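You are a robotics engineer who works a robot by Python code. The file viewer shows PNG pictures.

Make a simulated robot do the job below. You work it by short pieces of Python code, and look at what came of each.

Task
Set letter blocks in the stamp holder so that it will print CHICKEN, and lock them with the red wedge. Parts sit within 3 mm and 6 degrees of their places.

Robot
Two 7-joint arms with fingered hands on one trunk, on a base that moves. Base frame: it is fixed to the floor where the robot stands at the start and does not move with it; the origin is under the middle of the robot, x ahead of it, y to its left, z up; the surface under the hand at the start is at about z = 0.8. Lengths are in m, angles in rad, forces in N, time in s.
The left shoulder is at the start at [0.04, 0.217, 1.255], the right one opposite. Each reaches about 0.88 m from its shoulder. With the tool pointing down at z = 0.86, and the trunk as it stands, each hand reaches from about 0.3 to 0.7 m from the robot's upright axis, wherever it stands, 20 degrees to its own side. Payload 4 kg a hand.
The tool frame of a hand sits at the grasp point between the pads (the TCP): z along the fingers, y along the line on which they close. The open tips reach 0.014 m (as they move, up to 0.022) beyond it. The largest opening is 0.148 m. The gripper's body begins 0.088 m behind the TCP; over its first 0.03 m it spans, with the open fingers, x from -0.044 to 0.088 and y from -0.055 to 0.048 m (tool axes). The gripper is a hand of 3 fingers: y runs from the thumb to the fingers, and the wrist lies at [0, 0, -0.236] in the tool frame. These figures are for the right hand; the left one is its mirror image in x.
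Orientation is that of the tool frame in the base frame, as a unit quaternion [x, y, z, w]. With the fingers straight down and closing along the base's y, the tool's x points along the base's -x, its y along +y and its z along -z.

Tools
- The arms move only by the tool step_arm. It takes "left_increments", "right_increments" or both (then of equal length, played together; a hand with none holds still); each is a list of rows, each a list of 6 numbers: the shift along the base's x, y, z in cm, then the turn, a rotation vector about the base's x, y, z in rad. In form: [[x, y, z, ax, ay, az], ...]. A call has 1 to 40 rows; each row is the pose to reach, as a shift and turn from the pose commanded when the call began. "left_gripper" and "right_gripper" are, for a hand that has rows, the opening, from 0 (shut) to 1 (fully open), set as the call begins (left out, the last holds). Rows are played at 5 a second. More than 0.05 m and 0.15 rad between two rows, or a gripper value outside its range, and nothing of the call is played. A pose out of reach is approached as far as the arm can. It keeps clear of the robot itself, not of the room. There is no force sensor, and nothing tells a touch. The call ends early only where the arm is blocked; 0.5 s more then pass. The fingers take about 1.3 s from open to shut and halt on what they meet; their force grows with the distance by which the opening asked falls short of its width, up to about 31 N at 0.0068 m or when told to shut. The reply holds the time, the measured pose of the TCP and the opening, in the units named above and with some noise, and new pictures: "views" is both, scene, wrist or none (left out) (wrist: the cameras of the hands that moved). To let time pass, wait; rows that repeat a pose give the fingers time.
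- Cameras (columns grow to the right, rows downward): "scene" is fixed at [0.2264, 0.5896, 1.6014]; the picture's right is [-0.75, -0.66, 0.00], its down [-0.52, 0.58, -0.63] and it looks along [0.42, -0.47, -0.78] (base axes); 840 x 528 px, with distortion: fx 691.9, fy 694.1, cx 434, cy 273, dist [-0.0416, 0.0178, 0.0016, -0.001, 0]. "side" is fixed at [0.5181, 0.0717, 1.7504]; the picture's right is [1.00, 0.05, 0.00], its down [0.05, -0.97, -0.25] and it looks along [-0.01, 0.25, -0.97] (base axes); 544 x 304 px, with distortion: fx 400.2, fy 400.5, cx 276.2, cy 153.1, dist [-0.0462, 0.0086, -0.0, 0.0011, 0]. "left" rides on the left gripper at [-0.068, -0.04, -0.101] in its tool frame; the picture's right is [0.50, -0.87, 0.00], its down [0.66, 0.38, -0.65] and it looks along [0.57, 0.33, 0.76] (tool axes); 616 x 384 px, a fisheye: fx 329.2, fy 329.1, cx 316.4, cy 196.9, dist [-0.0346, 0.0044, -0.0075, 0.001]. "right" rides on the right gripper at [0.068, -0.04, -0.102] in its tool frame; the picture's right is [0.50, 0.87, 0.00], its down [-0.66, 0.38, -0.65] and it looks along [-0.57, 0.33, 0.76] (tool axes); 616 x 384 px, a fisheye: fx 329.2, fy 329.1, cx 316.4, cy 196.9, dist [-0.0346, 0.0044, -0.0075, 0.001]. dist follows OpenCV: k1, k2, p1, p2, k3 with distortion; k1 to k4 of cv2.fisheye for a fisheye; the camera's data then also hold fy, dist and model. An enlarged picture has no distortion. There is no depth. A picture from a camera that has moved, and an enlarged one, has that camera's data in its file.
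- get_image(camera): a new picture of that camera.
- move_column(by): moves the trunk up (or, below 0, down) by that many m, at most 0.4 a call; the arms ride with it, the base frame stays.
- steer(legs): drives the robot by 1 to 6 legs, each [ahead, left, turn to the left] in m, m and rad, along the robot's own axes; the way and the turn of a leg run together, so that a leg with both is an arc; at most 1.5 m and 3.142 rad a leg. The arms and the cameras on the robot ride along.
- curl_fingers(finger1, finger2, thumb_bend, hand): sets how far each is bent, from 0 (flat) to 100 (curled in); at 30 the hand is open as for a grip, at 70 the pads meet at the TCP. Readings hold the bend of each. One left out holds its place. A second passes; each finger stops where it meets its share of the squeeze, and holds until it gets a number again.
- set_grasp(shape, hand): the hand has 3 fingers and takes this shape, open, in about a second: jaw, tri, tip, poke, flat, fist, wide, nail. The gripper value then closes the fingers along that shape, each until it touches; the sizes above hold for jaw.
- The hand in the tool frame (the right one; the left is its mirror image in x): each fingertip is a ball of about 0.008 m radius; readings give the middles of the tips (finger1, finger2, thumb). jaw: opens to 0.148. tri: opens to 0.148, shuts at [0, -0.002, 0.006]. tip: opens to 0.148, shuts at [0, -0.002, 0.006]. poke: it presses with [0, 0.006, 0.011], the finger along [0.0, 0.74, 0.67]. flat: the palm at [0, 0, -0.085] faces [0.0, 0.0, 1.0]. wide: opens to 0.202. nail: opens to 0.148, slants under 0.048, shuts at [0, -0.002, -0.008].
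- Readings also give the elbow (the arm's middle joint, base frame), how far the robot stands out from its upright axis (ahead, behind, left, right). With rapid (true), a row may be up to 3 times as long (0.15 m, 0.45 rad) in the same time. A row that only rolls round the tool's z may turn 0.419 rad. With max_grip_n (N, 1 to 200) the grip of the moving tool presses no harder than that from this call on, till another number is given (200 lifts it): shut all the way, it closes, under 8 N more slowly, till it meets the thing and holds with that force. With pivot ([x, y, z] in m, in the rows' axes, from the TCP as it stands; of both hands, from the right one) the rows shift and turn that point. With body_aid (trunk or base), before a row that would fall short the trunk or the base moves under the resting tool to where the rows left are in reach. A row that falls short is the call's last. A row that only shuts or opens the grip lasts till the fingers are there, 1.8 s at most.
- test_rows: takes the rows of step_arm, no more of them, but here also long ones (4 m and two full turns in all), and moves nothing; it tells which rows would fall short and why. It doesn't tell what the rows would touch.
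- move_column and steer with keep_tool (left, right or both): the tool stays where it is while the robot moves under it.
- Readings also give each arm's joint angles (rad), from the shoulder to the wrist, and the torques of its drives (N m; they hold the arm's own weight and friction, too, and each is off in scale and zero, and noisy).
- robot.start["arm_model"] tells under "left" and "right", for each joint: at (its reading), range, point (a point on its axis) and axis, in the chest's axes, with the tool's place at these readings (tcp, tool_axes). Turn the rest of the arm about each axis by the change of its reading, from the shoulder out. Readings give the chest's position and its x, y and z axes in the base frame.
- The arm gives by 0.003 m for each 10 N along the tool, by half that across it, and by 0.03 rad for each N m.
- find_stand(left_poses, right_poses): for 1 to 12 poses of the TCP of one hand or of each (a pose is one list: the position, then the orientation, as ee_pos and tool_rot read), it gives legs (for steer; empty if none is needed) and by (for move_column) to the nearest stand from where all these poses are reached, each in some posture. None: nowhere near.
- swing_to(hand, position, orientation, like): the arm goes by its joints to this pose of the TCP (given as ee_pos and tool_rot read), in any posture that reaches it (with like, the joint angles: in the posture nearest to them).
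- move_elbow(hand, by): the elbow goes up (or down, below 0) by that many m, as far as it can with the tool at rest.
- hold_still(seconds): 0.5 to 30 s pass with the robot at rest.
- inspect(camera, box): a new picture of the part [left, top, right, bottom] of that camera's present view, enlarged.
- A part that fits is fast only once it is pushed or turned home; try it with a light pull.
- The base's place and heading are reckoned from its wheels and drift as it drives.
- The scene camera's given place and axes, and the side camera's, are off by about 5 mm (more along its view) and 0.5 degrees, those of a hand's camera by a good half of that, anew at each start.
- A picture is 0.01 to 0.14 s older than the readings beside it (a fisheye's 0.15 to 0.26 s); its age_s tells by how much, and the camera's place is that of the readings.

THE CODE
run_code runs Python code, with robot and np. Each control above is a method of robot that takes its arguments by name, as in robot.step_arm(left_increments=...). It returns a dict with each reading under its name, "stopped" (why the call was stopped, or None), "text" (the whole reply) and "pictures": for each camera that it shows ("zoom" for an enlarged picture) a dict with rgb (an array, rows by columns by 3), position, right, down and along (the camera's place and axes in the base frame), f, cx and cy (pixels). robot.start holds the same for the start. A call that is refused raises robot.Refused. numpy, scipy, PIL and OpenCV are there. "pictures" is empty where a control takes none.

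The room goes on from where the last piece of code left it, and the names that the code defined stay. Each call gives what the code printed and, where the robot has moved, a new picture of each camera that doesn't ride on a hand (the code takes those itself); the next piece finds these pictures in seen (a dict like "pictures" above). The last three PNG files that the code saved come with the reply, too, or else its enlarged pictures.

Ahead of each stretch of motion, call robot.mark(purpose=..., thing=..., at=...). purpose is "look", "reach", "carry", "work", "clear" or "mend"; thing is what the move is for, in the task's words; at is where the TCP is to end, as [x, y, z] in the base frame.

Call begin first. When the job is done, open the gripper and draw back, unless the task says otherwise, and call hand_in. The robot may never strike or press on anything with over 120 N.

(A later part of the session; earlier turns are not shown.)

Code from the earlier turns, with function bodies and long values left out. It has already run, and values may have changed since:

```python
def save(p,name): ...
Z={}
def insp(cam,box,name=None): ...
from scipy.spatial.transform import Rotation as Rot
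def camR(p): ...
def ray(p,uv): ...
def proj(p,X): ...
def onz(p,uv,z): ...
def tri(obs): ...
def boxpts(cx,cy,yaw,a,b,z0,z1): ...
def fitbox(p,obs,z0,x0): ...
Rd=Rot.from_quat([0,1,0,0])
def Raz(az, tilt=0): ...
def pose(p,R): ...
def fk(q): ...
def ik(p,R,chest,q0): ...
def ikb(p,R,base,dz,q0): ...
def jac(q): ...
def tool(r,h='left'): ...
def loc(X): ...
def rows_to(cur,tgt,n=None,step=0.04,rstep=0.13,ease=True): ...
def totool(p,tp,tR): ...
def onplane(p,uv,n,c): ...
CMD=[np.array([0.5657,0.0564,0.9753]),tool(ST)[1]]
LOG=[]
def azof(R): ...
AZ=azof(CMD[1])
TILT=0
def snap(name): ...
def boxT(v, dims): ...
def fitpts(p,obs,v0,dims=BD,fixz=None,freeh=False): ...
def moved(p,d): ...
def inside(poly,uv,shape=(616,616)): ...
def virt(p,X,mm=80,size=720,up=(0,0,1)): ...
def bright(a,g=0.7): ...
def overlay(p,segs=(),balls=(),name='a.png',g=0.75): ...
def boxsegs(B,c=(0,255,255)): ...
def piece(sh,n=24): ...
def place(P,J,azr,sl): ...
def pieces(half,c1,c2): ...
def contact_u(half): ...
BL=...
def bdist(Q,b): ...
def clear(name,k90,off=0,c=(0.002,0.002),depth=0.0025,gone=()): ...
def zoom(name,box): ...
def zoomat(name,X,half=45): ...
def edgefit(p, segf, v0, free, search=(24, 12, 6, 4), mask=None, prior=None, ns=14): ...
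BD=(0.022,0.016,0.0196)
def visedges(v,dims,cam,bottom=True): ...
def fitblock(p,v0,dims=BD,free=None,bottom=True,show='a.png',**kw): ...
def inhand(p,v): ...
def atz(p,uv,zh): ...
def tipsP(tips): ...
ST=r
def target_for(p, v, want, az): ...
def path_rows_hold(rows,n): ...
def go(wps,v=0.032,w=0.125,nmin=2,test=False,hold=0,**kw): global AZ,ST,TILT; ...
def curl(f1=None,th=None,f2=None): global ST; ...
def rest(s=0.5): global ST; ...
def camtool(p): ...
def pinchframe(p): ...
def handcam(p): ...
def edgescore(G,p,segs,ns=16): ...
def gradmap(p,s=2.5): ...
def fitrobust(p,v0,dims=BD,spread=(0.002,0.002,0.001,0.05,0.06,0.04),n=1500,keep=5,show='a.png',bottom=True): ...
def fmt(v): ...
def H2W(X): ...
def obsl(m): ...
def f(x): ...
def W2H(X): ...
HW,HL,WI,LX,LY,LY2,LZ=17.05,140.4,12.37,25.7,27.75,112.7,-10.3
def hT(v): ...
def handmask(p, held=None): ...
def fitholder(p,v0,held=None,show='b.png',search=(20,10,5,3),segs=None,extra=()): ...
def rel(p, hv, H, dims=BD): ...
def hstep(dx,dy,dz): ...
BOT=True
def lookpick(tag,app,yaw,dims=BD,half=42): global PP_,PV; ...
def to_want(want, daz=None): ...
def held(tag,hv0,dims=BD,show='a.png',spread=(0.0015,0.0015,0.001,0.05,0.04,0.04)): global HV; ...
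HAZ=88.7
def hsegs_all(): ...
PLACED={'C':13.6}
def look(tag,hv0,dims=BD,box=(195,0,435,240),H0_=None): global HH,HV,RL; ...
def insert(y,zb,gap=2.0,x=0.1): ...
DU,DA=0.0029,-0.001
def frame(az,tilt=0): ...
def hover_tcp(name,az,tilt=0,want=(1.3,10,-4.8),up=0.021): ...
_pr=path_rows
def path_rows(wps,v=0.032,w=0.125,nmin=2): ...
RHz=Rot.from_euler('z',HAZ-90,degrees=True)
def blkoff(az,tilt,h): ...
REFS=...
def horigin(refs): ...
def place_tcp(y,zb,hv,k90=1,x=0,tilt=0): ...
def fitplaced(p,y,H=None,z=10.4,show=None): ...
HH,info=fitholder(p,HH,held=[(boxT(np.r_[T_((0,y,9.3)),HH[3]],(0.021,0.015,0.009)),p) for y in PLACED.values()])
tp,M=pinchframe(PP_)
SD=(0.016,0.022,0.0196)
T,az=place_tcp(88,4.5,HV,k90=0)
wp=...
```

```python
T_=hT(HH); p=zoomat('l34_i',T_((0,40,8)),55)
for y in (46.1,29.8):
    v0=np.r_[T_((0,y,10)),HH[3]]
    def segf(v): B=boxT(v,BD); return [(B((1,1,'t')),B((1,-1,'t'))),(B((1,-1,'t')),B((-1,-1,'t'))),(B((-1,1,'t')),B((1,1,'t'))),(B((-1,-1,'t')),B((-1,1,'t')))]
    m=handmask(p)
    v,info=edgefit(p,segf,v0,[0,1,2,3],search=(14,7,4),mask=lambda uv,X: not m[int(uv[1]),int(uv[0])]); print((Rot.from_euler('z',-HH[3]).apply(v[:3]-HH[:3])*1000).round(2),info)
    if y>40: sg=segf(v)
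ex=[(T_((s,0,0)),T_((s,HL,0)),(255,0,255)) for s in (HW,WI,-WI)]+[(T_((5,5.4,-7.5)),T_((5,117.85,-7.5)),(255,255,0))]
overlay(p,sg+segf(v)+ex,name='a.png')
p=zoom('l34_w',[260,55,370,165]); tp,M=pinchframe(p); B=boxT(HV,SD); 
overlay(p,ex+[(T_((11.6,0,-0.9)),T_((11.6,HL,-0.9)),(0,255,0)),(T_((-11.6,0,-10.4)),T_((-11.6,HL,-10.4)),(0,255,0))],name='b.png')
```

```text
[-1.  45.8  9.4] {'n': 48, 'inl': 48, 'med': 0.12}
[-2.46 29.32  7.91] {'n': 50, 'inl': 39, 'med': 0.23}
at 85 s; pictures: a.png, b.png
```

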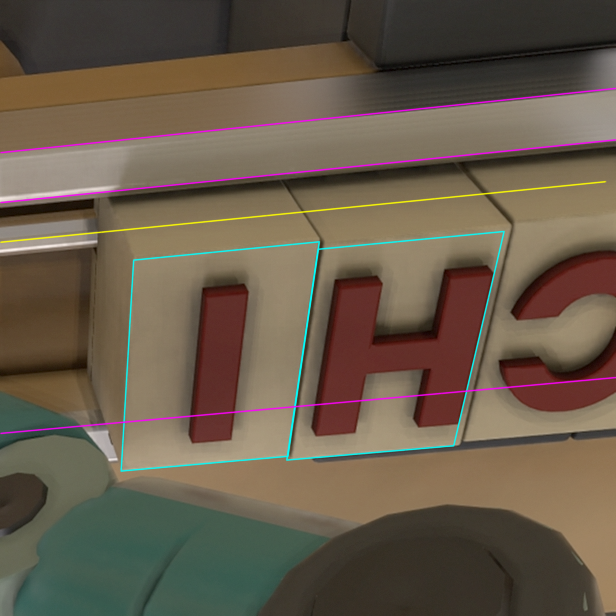

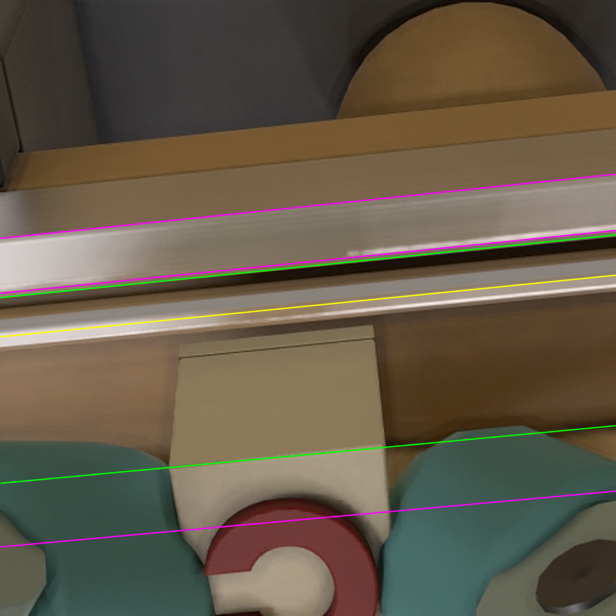

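```python
go([(CMD[0]+hstep(1.7,-1.0,-3.0),AZ-0.2,0,2),(CMD[0]+hstep(1.7,-1.5,-8.5),AZ-0.2,0,2)],v=0.006,hold=2)
look('l35',HV,dims=SD,box=(120,0,500,300)); p=zoom('l35_w',[250,65,380,195]); overlay(p,name='c.png')
```

```text
rows 8 stopped None t 87.1 pos [0.5458 0.3145 0.8895] err mm [-0.5  1.5 -1.4] rot err deg [0.31 0.18 0.13] q [ 0.68  2.21 -1.25  2.27 -1.74  1.09 -0.55] elbow [0.3804, 0.4755, 1.2925]
in hand pos mm [ 1.77  4.02 -8.88] yaw -4.90 tilt [-4.72 -3.81] {'n': 86, 'inl': 57, 'med': 0.9}
holder [ 0.5483  0.2261  0.8705 -0.0213] {'n': 91, 'inl': 90, 'med': 0.29}
{'top': array([-1.94, 88.11, 11.27]), 'bot': array([-3.62, 89.56, -8.21]), 'yaw': np.float64(88.58), 'lean': array([ 4.89, -4.25])}
at 87 s; pictures: scene, side, a.png, b.png, c.png
```

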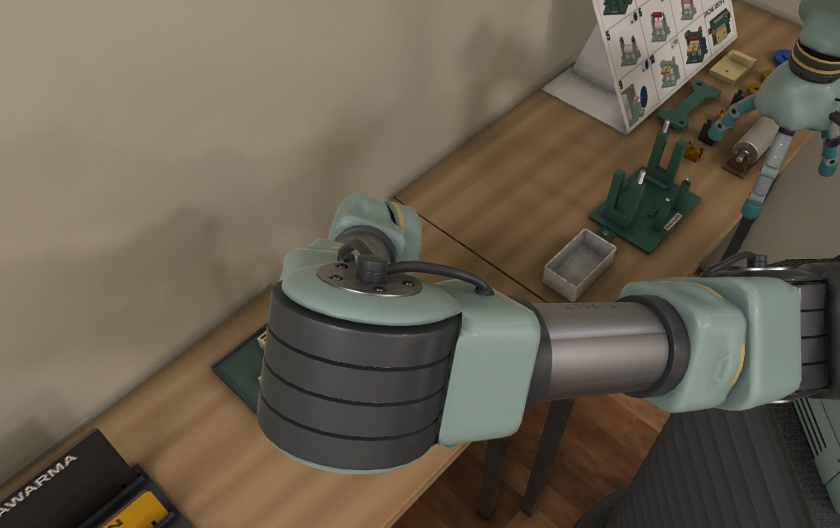

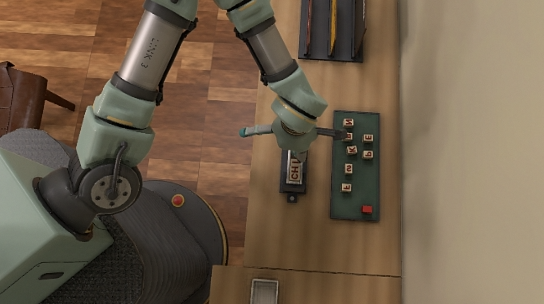

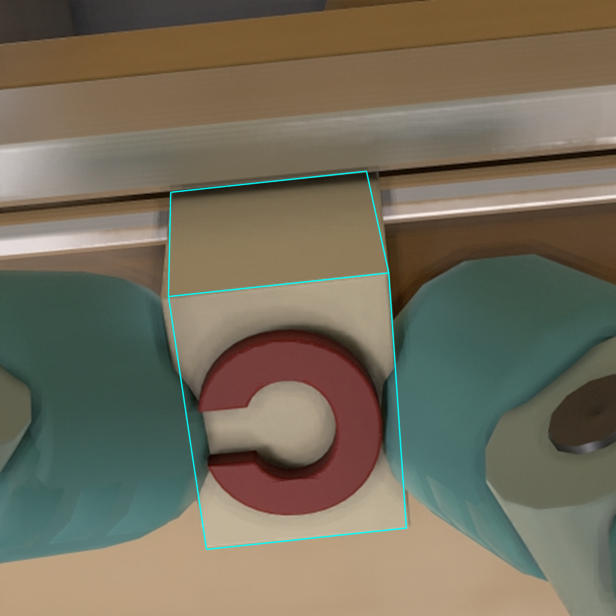

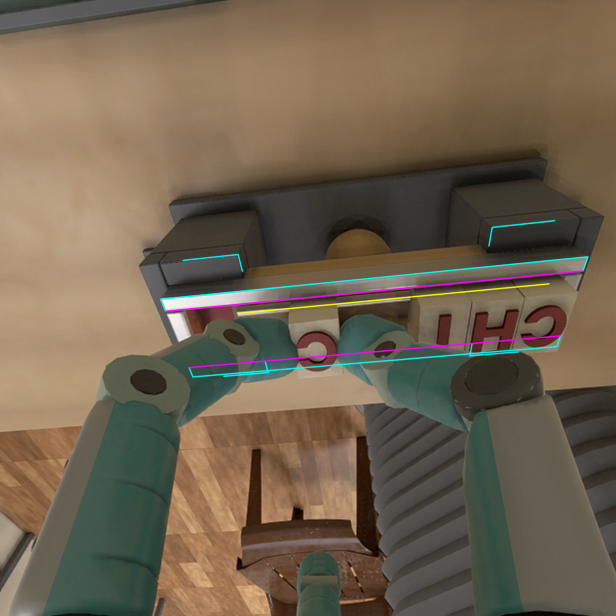

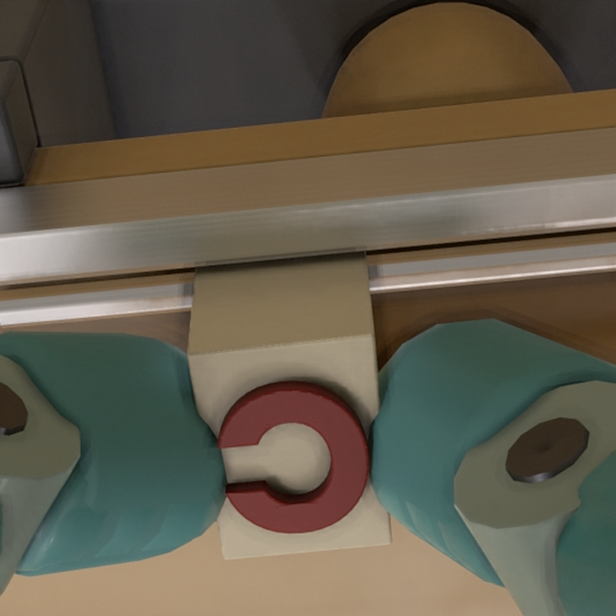

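```python
HV=np.r_[np.array([1.64,6.62,-5.0])/1000,np.radians([-6.41,0.16,-1.14])]; RL=rel(Z['l35_h'],HV,HH,SD); print(RL)
go([(CMD[0]+hstep(0,0,-8.0-RL['bot'][2]),AZ)],v=0.003,hold=1)
p=zoom('l36_w',[250,65,380,195]); overlay(p,name='a.png')
robot.mark(purpose='clear',thing='second letter block C',at=[float(x) for x in CMD[0]+[0,0,0.025]])
curl(f1=62.9,th=62.9)
p=zoom('l37_w',[250,65,450,195]); overlay(p,name='b.png')
```

```text
{'top': array([ 0.65, 87.68, 15.14]), 'bot': array([ 0.61, 88.19, -4.46]), 'yaw': np.float64(90.26), 'lean': array([ 0.11, -1.49])}
rows 3 stopped None t 87.9 pos [0.546  0.313  0.8865] err mm [-0.3 -0.  -0.8] rot err deg [0.31 0.18 0.13] q [ 0.68  2.2  -1.26  2.27 -1.75  1.08 -0.54] elbow [0.3833, 0.4756, 1.29]
curl None [62.0, 4.0, 62.0] [[19.2, 11.9, -5.6], [-19.8, 11.5, -6.5]] 89.3
at 89 s; pictures: scene, side, a.png, b.png
```

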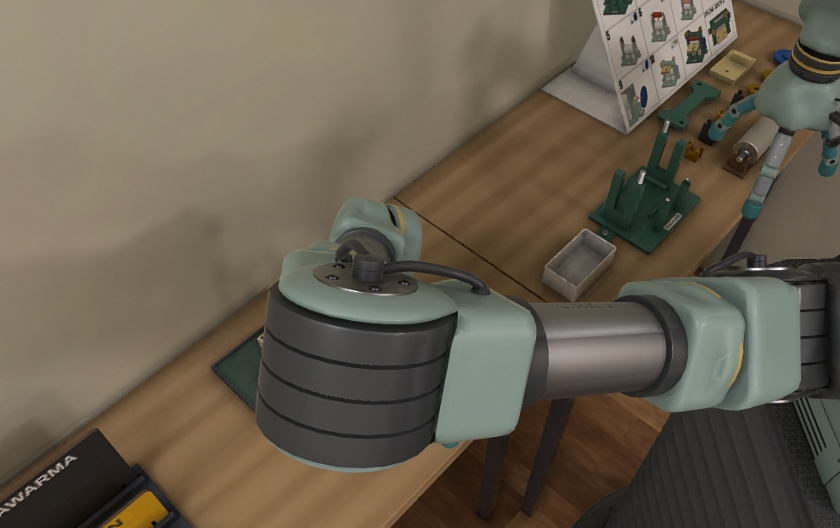

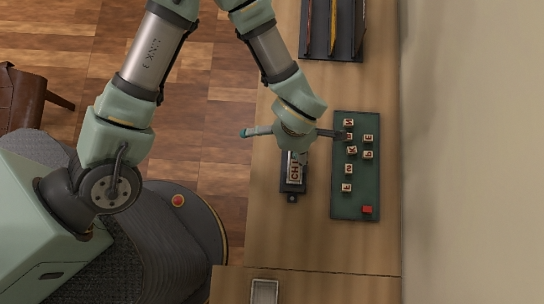

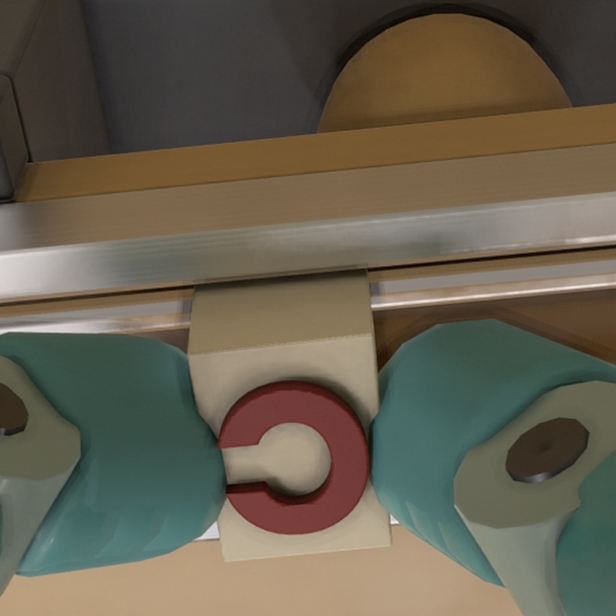

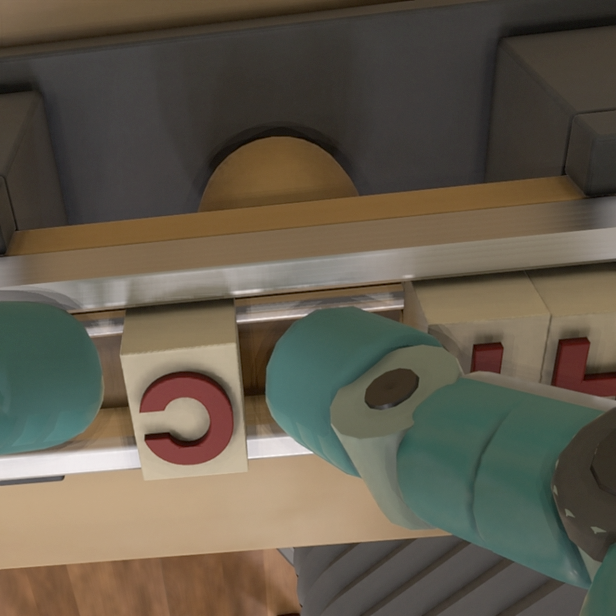

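```python
PLACED['C1']=88
T,app=hover_tcp('K',100,0,want=(0.8,7.8,-4.8)); print(T,app)
wp=[(CMD[0]+[0,0,0.028],AZ,0,2),([0.61,0.312,0.922],45,0),([0.675,0.312,0.90],92,0),(T+[-0.001,0,0.014],100,0),(T,100,0,1.5)]
robot.mark(purpose='reach',thing='letter block K',at=[float(x) for x in T-[0,0,0.021]])
go(wp); curl(f1=61,th=61)
lookpick('l38',app,BL['K'][2]); snap('l38'); p=zoom('l38_f',[260,100,370,180]); overlay(p,name='b.png')
```

```text
[0.691  0.3122 0.8541] [0.6885 0.3198 0.828 ]
rows 23 stopped None t 94.2 pos [0.6896 0.3127 0.8521] err mm [-1.4  0.5 -2. ] rot err deg [-0.21  0.1   0.2 ] q [ 0.56  1.88 -1.06  1.7  -1.7   1.27  1.01] elbow [0.4689, 0.4448, 1.2166]
curl None [61.0, 4.0, 61.0] [[21.8, 11.3, -6.0], [-21.7, 13.1, -5.6]] 95.0
block [0.6884 0.318  0.8273 0.1737] 9.95 {'n': 96, 'inl': 96, 'med': 0.4} in hand (array([ -0.25,   5.46, -25.3 ]), -0.0, array([ 0.09, -0.06]))
at 95 s; pictures: scene, side, a.png, l38.png, b.png
```

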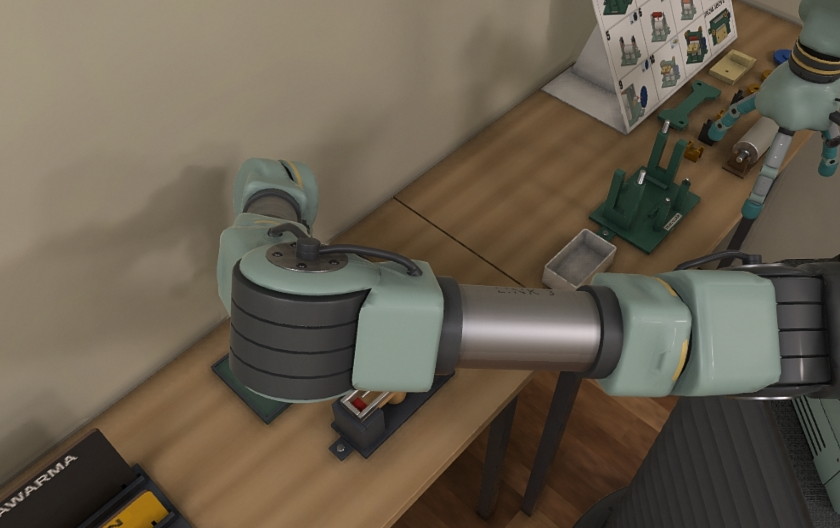

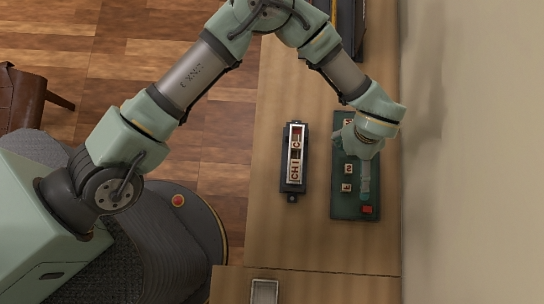

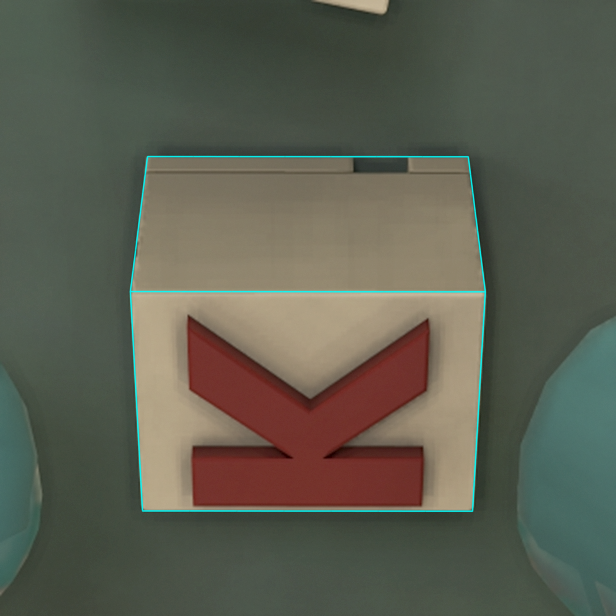

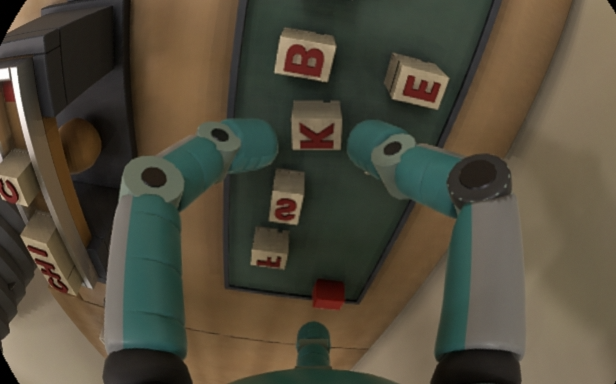

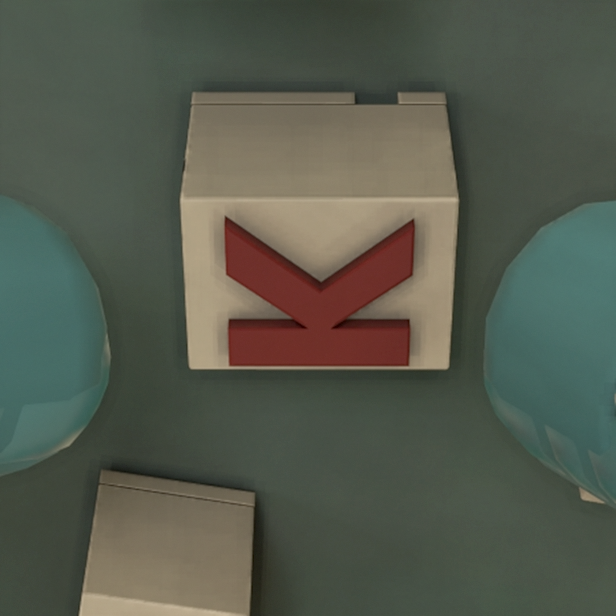

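```python
T,az=to_want((0.8,7.8,-5.0)); print(T-CMD[0],az)
go([(T+[0,0,0.014],az,TILT,2),(T,az,TILT)],v=0.007,hold=1)
lookpick('l39',PV[:3],PV[3]); snap('l39')
```

```text
[ 0.0014 -0.0022 -0.0203] 100.0
rows 8 stopped None t 96.9 pos [0.6928 0.3085 0.8321] err mm [ 0.4 -1.6 -1.7] rot err deg [-0.15 -0.06  0.05] q [ 0.55  1.85 -1.08  1.7  -1.71  1.23  1.04] elbow [0.4771, 0.4378, 1.2064]
block [0.6876 0.3187 0.8275 0.1748] 10.01 {'n': 95, 'inl': 94, 'med': 0.48} in hand (array([ 0.83,  9.89, -5.96]), 0.06, array([ 0.11, -0.13]))
at 97 s; pictures: scene, side, a.png, l39.png
```

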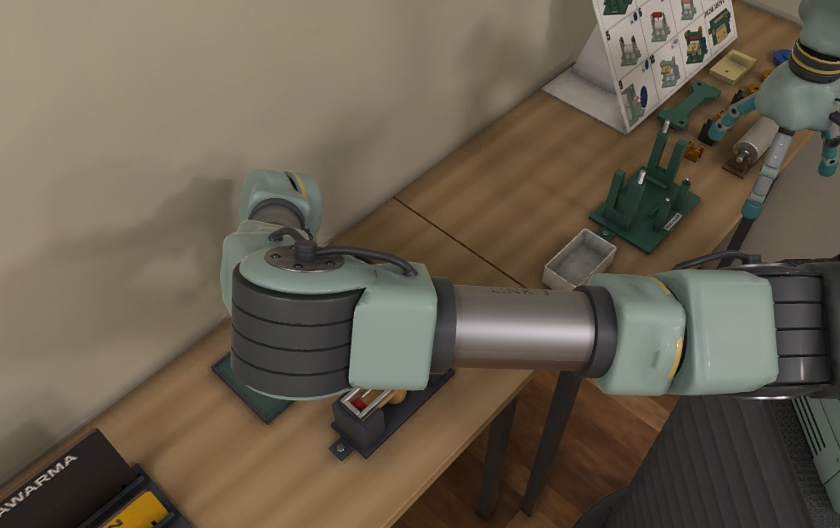

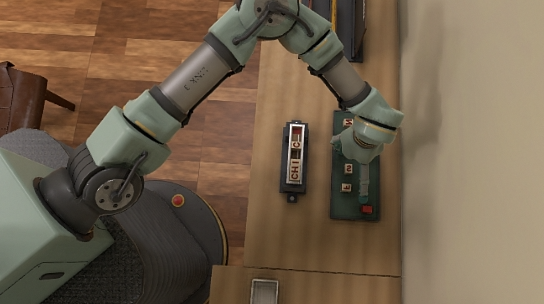

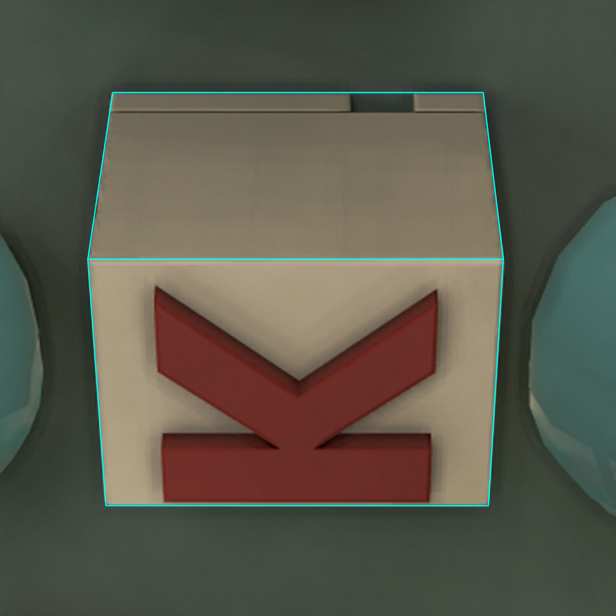

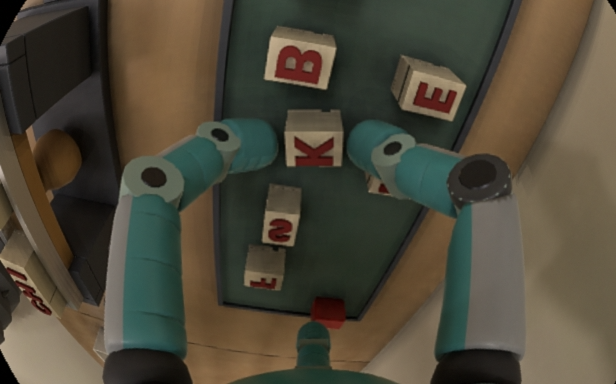

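```python
curl(f1=64.3,th=64.3)
held('l40',[0.0013,0.0085,-0.0053,-0.04,0,0])
```

```text
curl None [64.0, 4.0, 63.0] [[16.8, 9.0, -5.1], [-16.5, 9.4, -6.0]] 98.3
in hand pos mm [ 1.48  7.86 -4.66] yaw -2.44 tilt [-0.85 -3.8 ] {'n': 82, 'inl': 76, 'med': 0.26}
at 98 s; pictures: scene, side, a.png
```

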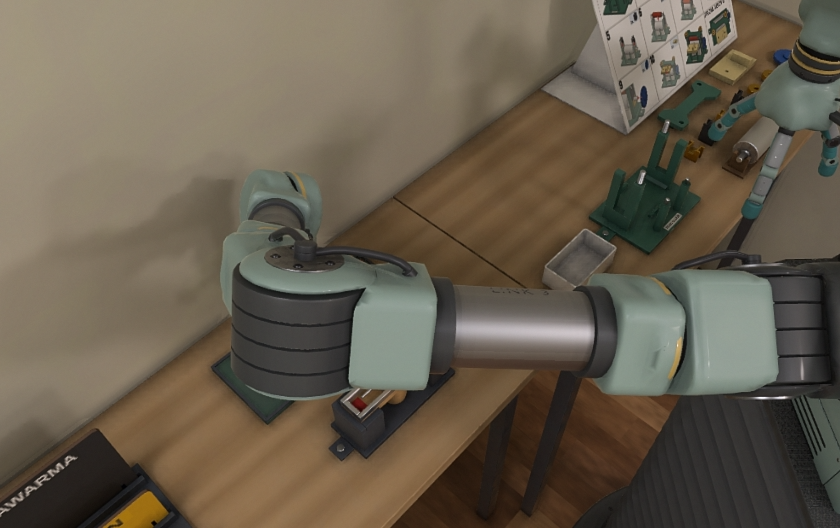

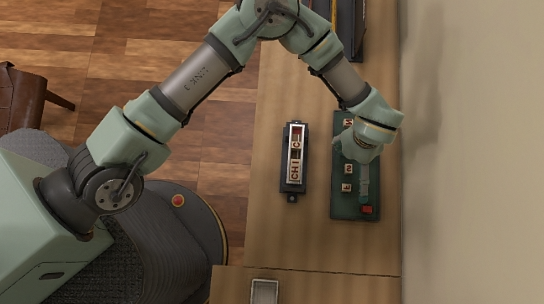

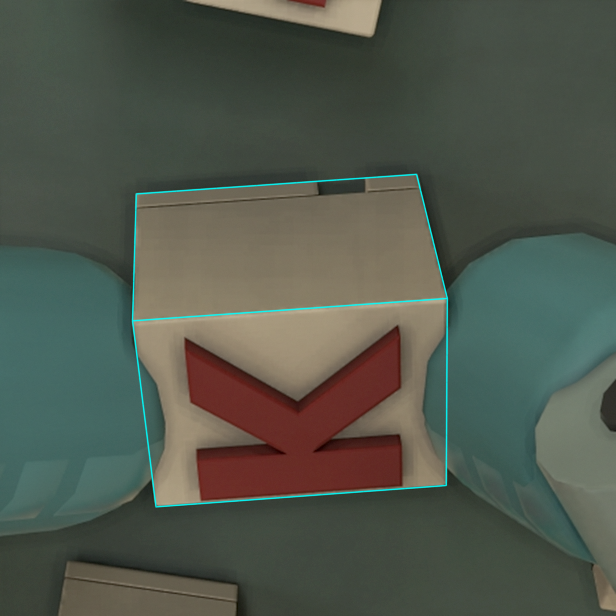

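```python
ROLL=0.0
def Raz(az,tilt=0,roll=0):
    a=np.radians(az); ax=np.array([-np.sin(a),np.cos(a),0]); ar=np.cross([0,0,1],ax)
    return Rot.from_rotvec(ar*np.radians(roll))*Rot.from_rotvec(ax*np.radians(tilt))*Rot.from_euler('z',az+30,degrees=True)*Rd
def frame(az,tilt=0,roll=0):
    R=Raz(az,tilt,roll); u=R.apply([-0.8660254,-0.5,0]); z=R.apply([0,0,-1]); return np.array([np.cross(z,u),u,z])
def blkoff(az,tilt,h,roll=0): return frame(az,tilt,roll).T@(np.array(h)+[DA,DU,0])
def go(wps,v=0.032,w=0.125,nmin=2,test=False,hold=0,roll=None,rwin=(0.2,0.8),**kw):
    global ST,AZ,TILT,ROLL
    roll=ROLL if roll is None else roll
    while True:
        _,Y=_pr(wps,v,w,nmin); t=np.arange(1,len(Y)+1)/len(Y); rl=ROLL+(roll-ROLL)*np.clip((t-rwin[0])/(rwin[1]-rwin[0]),0,1)
        rows=[[float(x) for x in np.r_[(y[:3]-CMD[0])*100,(Raz(y[3],y[4],r_)*CMD[1].inv()).as_rotvec()]] for y,r_ in zip(Y,rl)]
        A=np.array([[0]*6]+rows); R=Rot.from_rotvec(A[:,3:])
        if (R[1:]*R[:-1].inv()).magnitude().max()<0.147 and np.linalg.norm(np.diff(A[:,:3],axis=0),axis=1).max()<4.8: break
        v*=0.96; w*=0.96
    rows=rows+[rows[-1]]*hold
    if test: print(len(rows),robot.test_rows(left_increments=rows)['text']); return
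    r=robot.step_arm(left_increments=rows,**kw); ST=r
    CMD[0]=Y[-1,:3].copy(); AZ=Y[-1,3]; TILT=Y[-1,4]; ROLL=roll; CMD[1]=Raz(AZ,TILT,ROLL)
    p,R=tool(r); LOG.append((CMD[0].copy(),AZ,p,R))
    print('rows',len(rows),'stopped',r['stopped'],'t',r['time_s'],'pos',p,'err mm',((p-CMD[0])*1000).round(1),'rot err deg',np.degrees((R*CMD[1].inv()).as_rotvec()).round(2),'q',np.round(r['left_joint angles'],2),'elbow',r['left_elbow'])
    if r['stopped']: print(r['text'])
    return r
def place_tcp(y,zb,hv,k90=1,x=0,tilt=0,roll=0):
    az=HAZ+0.1+np.degrees(hv[3])+90*(k90-1)
    return horigin(REFS).mean(0)+RHz.apply(np.array([x,y,zb+19.6])/1000)-blkoff(az,tilt,hv[:3],roll),az
rl=-np.degrees(HV[5])
print('block up in world',frame(86,0,rl).T@(Rot.from_euler('z',HV[3])*Rot.from_rotvec([HV[4],HV[5],0])).apply([0,0,1]))
T,az=place_tcp(109.5,4.5,HV,roll=rl); print(T,az)
robot.mark(purpose='carry',thing='letter block K',at=[float(x) for x in T+[0,-0.031,-0.012]])
go([(CMD[0]+[0,0,0.03],AZ,0,2),([0.665,0.314,0.905],96,0),([0.585,0.325,0.922],az+1,0),(T+[0.001,0,0.014],az,0,2),(T,az,0,2)],hold=2,roll=rl)
look('l41',HV,box=(180,0,450,270),H0_=np.array([0.549,0.222,0.871,-0.027]));
```

```text
block up in world [0.0005 0.0177 0.9998]
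[0.5544 0.3248 0.8995] 86.36023384944279
rows 15 stopped None t 101.3 pos [0.5536 0.3242 0.899 ] err mm [-0.8 -0.6 -0.5] rot err deg [-0.18  0.28 -0.03] q [ 0.79  2.24 -1.31  2.27 -1.79  1.1   1.07] elbow [0.3619, 0.4842, 1.2881]
in hand pos mm [ 1.36  7.89 -4.49] yaw -1.76 tilt [-1.09 -2.78] {'n': 80, 'inl': 64, 'med': 0.19}
holder [ 0.549   0.2229  0.8716 -0.0261] {'n': 166, 'inl': 164, 'med': 0.56}
{'top': array([ -0.32, 109.71,  23.01]), 'bot': array([ -0.1 , 109.23,   3.42]), 'yaw': np.float64(-0.41), 'lean': array([-0.64,  1.43])}
at 101 s; pictures: scene, side, a.png, b.png
```

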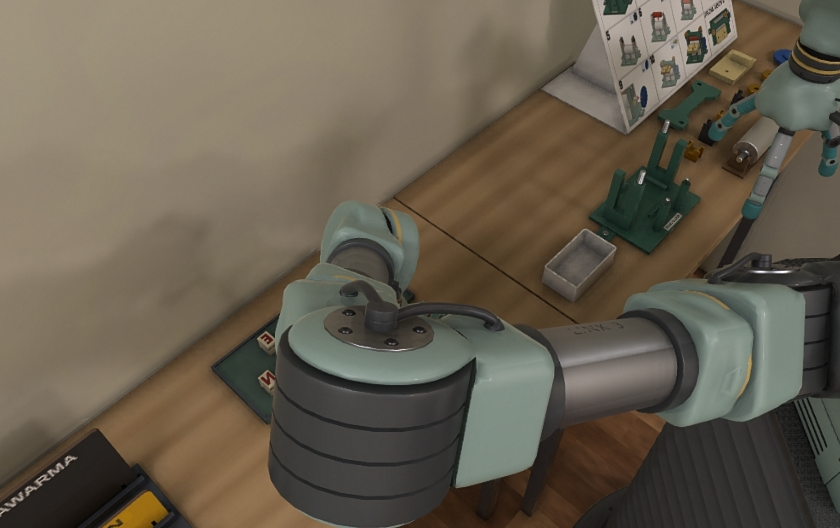

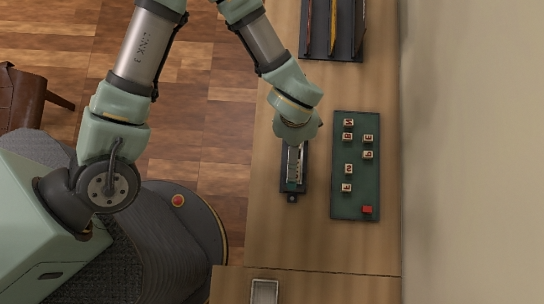

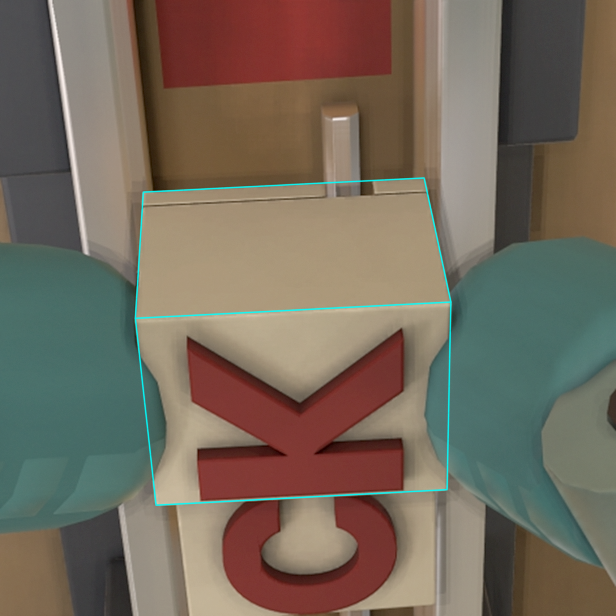

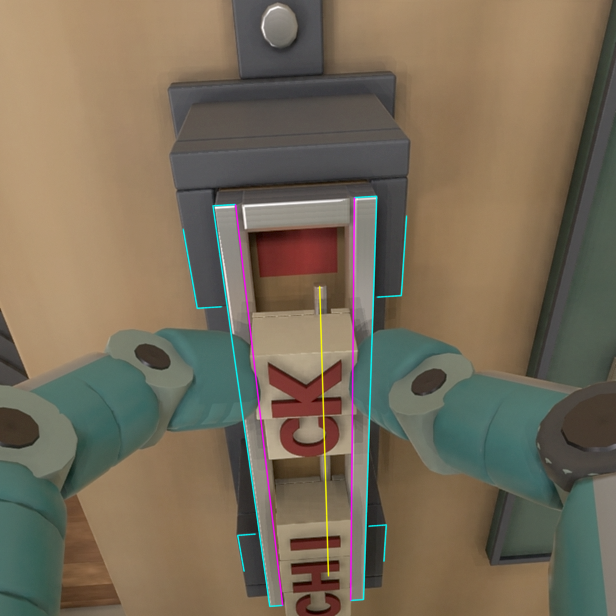

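```python
dx=0.1-(RL['bot'][0]+RL['top'][0])/2; dz=-6.3-RL['bot'][2]; dy=79.6-RL['top'][1]; az=AZ+0.3
go([(CMD[0]+hstep(dx,-0.5,-2),az,0,1.5),(CMD[0]+hstep(dx,-2.5,dz+0.5),az,0,2.5),(CMD[0]+hstep(dx,-8,dz),az,0,1.5),(CMD[0]+hstep(dx,dy,dz),az,0)],v=0.005,hold=2)
PLACED['C1']=62.3
look('l42',HV,box=(180,0,450,270));
```

```text
rows 14 stopped None t 104.2 pos [0.5532 0.2944 0.8889] err mm [-0.7 -0.2 -0.9] rot err deg [ 0.03  0.42 -0.16] q [ 0.76  2.17 -1.26  2.32 -1.87  1.13  1.21] elbow [0.3842, 0.4778, 1.2755]
in hand pos mm [ 1.74  7.82 -4.24] yaw -1.90 tilt [ 2.07 -3.8 ] {'n': 79, 'inl': 68, 'med': 0.17}
holder [ 0.5495  0.2226  0.871  -0.0271] {'n': 168, 'inl': 156, 'med': 0.45}
{'top': array([ 0.53, 79.86, 13.42]), 'bot': array([ 0.4 , 80.47, -6.17]), 'yaw': np.float64(-0.03), 'lean': array([ 0.39, -1.79])}
at 104 s; pictures: scene, side, a.png, b.png
```

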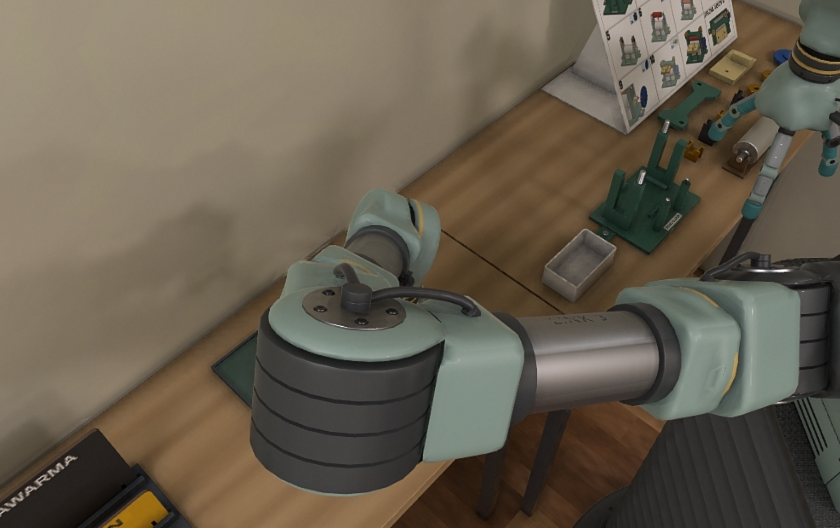

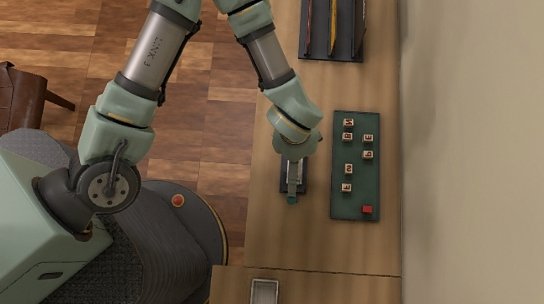

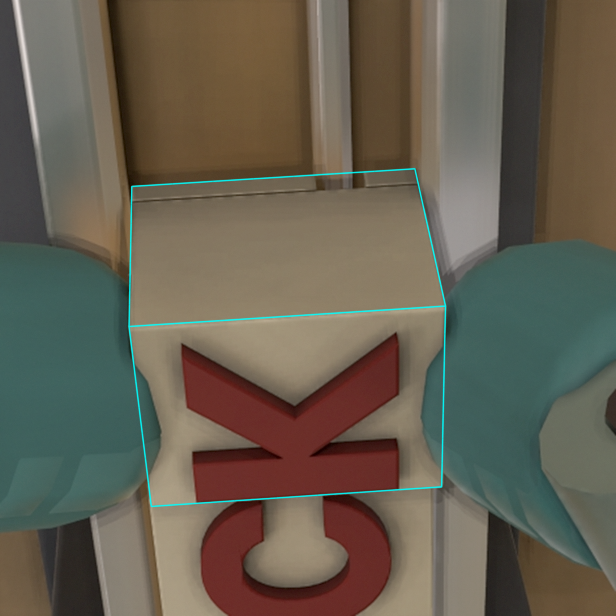

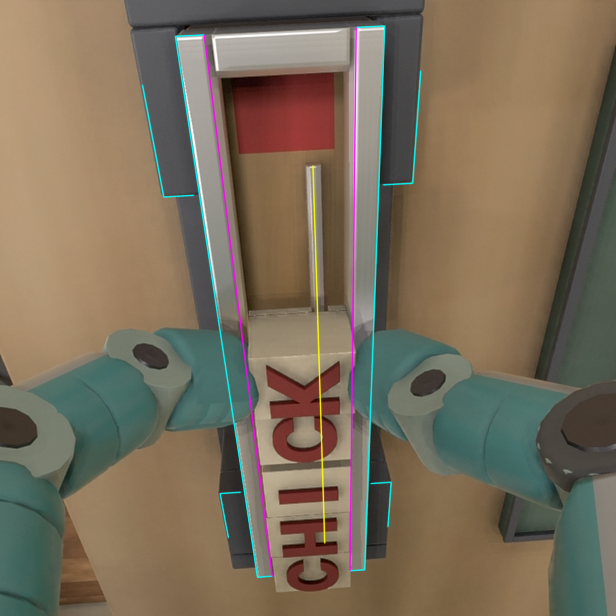

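```python
robot.mark(purpose='clear',thing='letter block K',at=[float(x) for x in CMD[0]+[0,0,0.025]])
curl(f1=61,th=61)
def seated(tag,y,dims=BD,box=(180,0,450,270)):
    global HH
    p=zoom(tag+'_h',box); T_=hT(HH)
    HH,info=fitholder(p,HH,held=[(boxT(np.r_[T_((0,yy,10.3)),HH[3]],(0.021,0.015,0.010)),p) for yy in list(PLACED.values())+[y]]); T_=hT(HH)
    q=zoom(tag+'_c',[260,80,370,190]); v,info=fitrobust(q,np.r_[T_((0,y,10.4)),HH[3],0,0],dims,spread=(0.0004,0.0012,0.0005,0.015,0.01,0.01),n=1500,keep=5,show='a.png',bottom=BOT)
    print('seated top',(Rot.from_euler('z',-HH[3]).apply(v[:3]-HH[:3])*1000).round(2),'yaw',np.degrees(v[3]-HH[3]).round(2),'tilt',np.degrees(v[4:]).round(2),info)
seated('l43',81.3)
```

```text
curl None [61.0, 4.0, 60.0] [[22.4, 12.7, -5.9], [-22.3, 12.2, -4.5]] 105.3
seated top [ 0.3  81.39  9.94] yaw -0.59 tilt [-0.13  0.17] {'n': 98, 'inl': 81, 'med': 0.3}
at 105 s; pictures: scene, side, b.png, a.png
```

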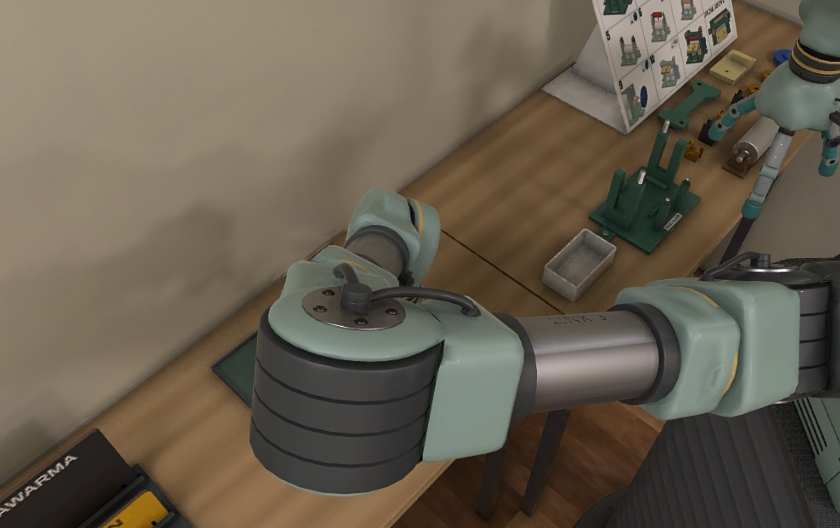

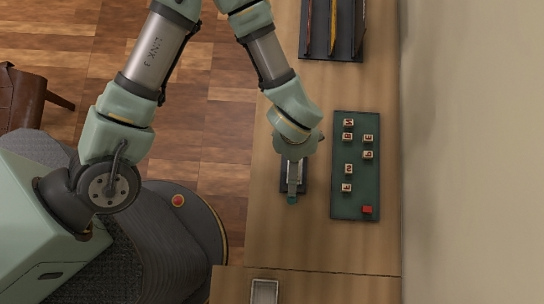

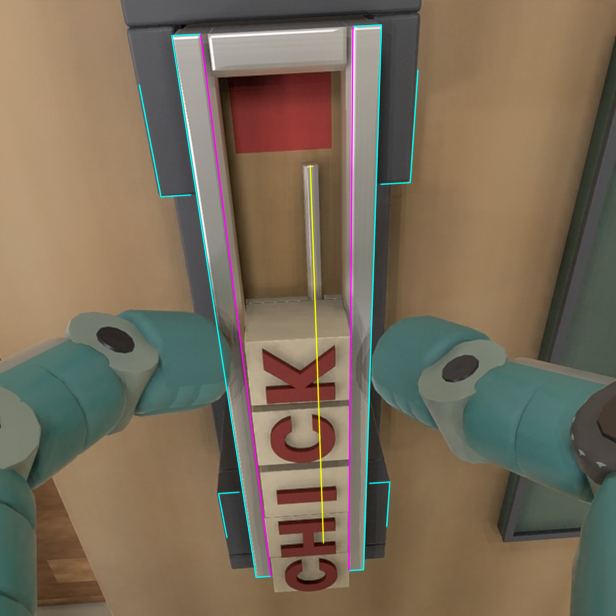

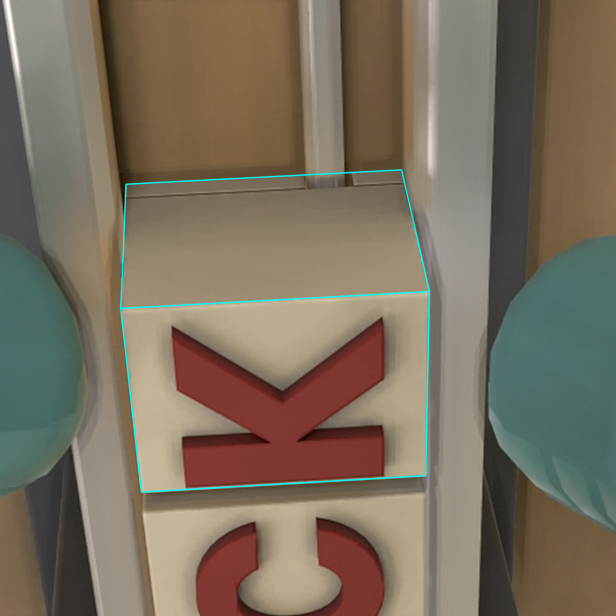

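```python
PLACED['K']=81.2; PLACED['C1']=63.7
T,app=hover_tcp('E',88.6,0,want=(1.6,9.5,-4.8)); T=T+[0,-0.001,0]; print(T,app)
robot.mark(purpose='reach',thing='letter block E',at=[float(x) for x in T-[0,0,0.021]])
go([(CMD[0]+[0,0,0.026],AZ,0,2),([0.605,0.31,0.919],87.5,0),([0.70,0.334,0.888],88.6,0),(T,88.6,0,2.5)],hold=2,roll=0)
lookpick('l44',app,BL['E'][2]); snap('l44')
```

```text
[0.7292 0.3385 0.8541] [0.7275 0.349  0.828 ]
rows 14 stopped None t 108.1 pos [0.7287 0.34   0.8548] err mm [-0.5  1.5  0.7] rot err deg [-0.02  0.41  0.06] q [ 0.55  1.82 -1.02  1.48 -1.69  1.36  0.61] elbow [0.4865, 0.4399, 1.1956]
block [0.7278 0.3504 0.8277 0.0019] 0.11 {'n': 98, 'inl': 97, 'med': 0.42} in hand (array([  0.35,  10.13, -26.24]), 1.51, array([0.43, 0.02]))
at 108 s; pictures: scene, side, a.png, l44.png
```

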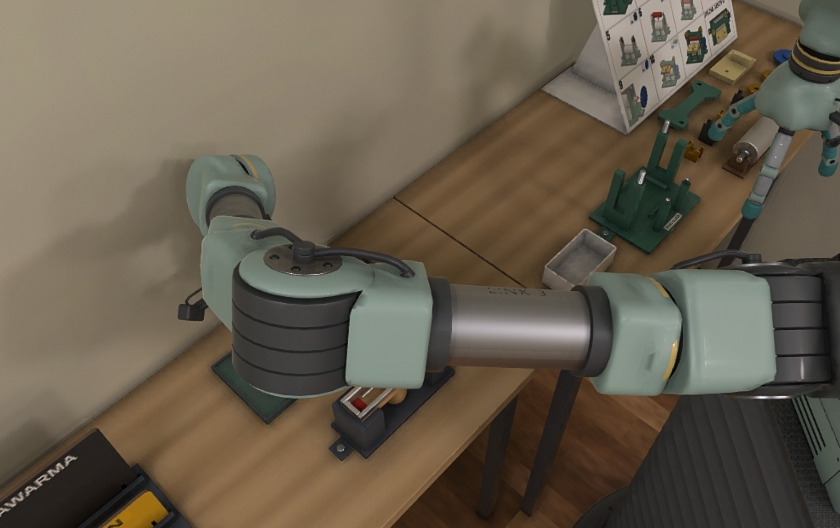

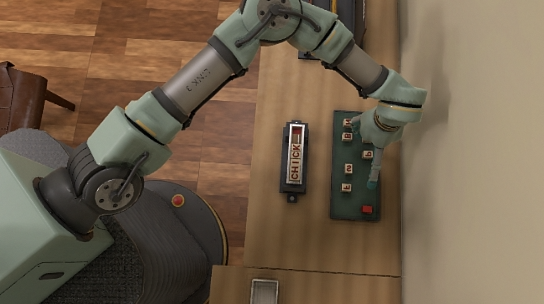

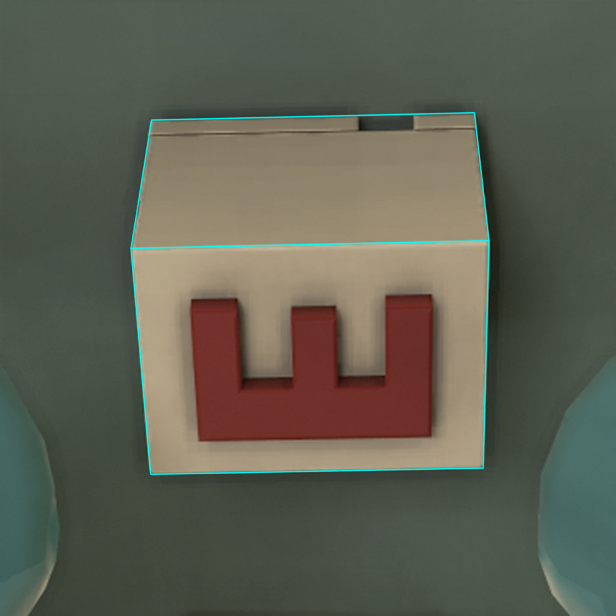

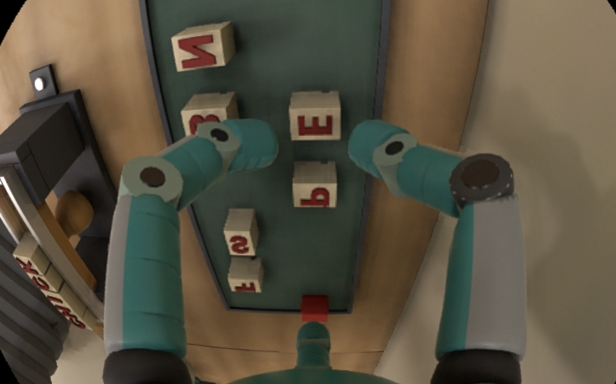

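```python
T,az=to_want((1.5,9.5,-5.0)); print(T-CMD[0],az)
go([(T+[0,0,0.014],az,TILT,2),(T,az,TILT)],v=0.007,hold=1)
lookpick('l45',PV[:3],PV[3]); snap('l45')
```

```text
[ 0.0013  0.0006 -0.0212] 90.11
rows 8 stopped None t 109.9 pos [0.7294 0.3391 0.8312] err mm [-1.1 -0.  -1.7] rot err deg [-0.3   0.17  0.05] q [ 0.55  1.79 -1.06  1.47 -1.67  1.3   0.65] elbow [0.4928, 0.4335, 1.1879]
block [0.7269 0.3508 0.8272 0.0023] 0.13 {'n': 96, 'inl': 94, 'med': 0.41} in hand (array([ 1.09, 10.5 , -5.36]), 0.06, array([ 0.21, -0.32]))
at 110 s; pictures: scene, side, a.png, l45.png
```

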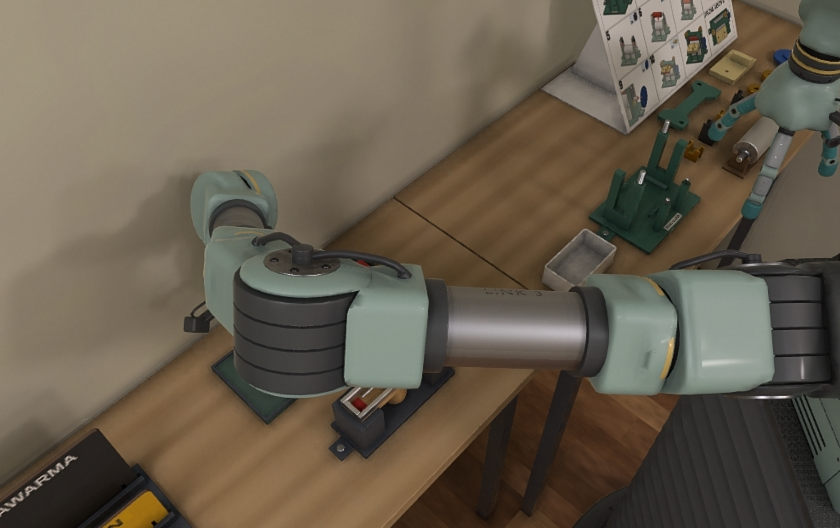

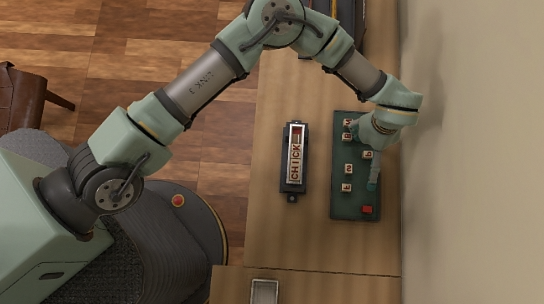

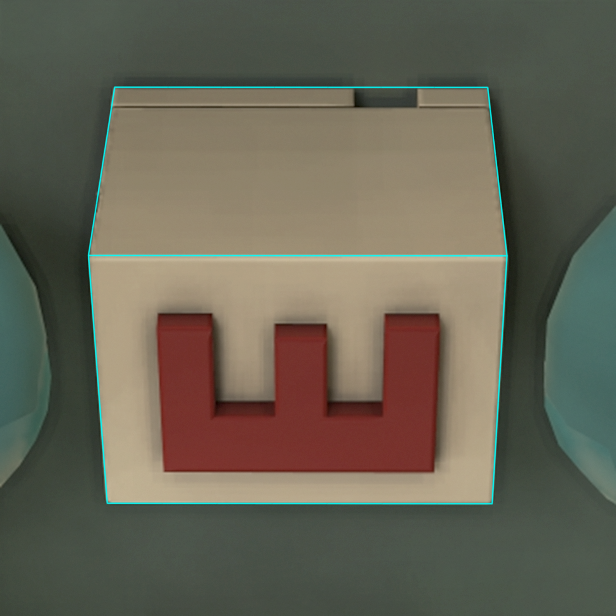

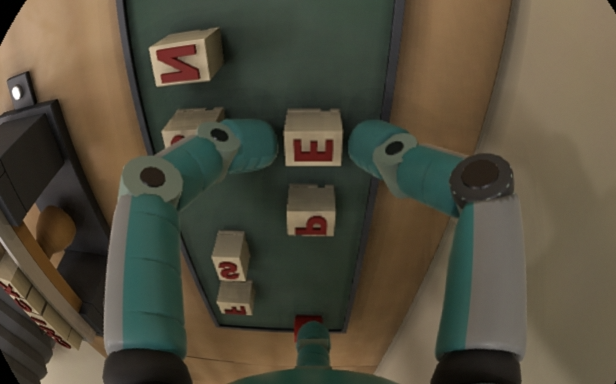

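```python
curl(f1=64.3,th=64.3)
held('l46',[0.0013,0.0088,-0.0045,-0.04,0,0])
```

```text
curl None [65.0, 4.0, 63.0] [[14.8, 9.2, -4.8], [-16.5, 9.5, -5.5]] 111.2
in hand pos mm [-0.8   8.36 -4.13] yaw -0.28 tilt [-0.37 -0.72] {'n': 76, 'inl': 71, 'med': 0.13}
at 111 s; pictures: scene, side, a.png
```

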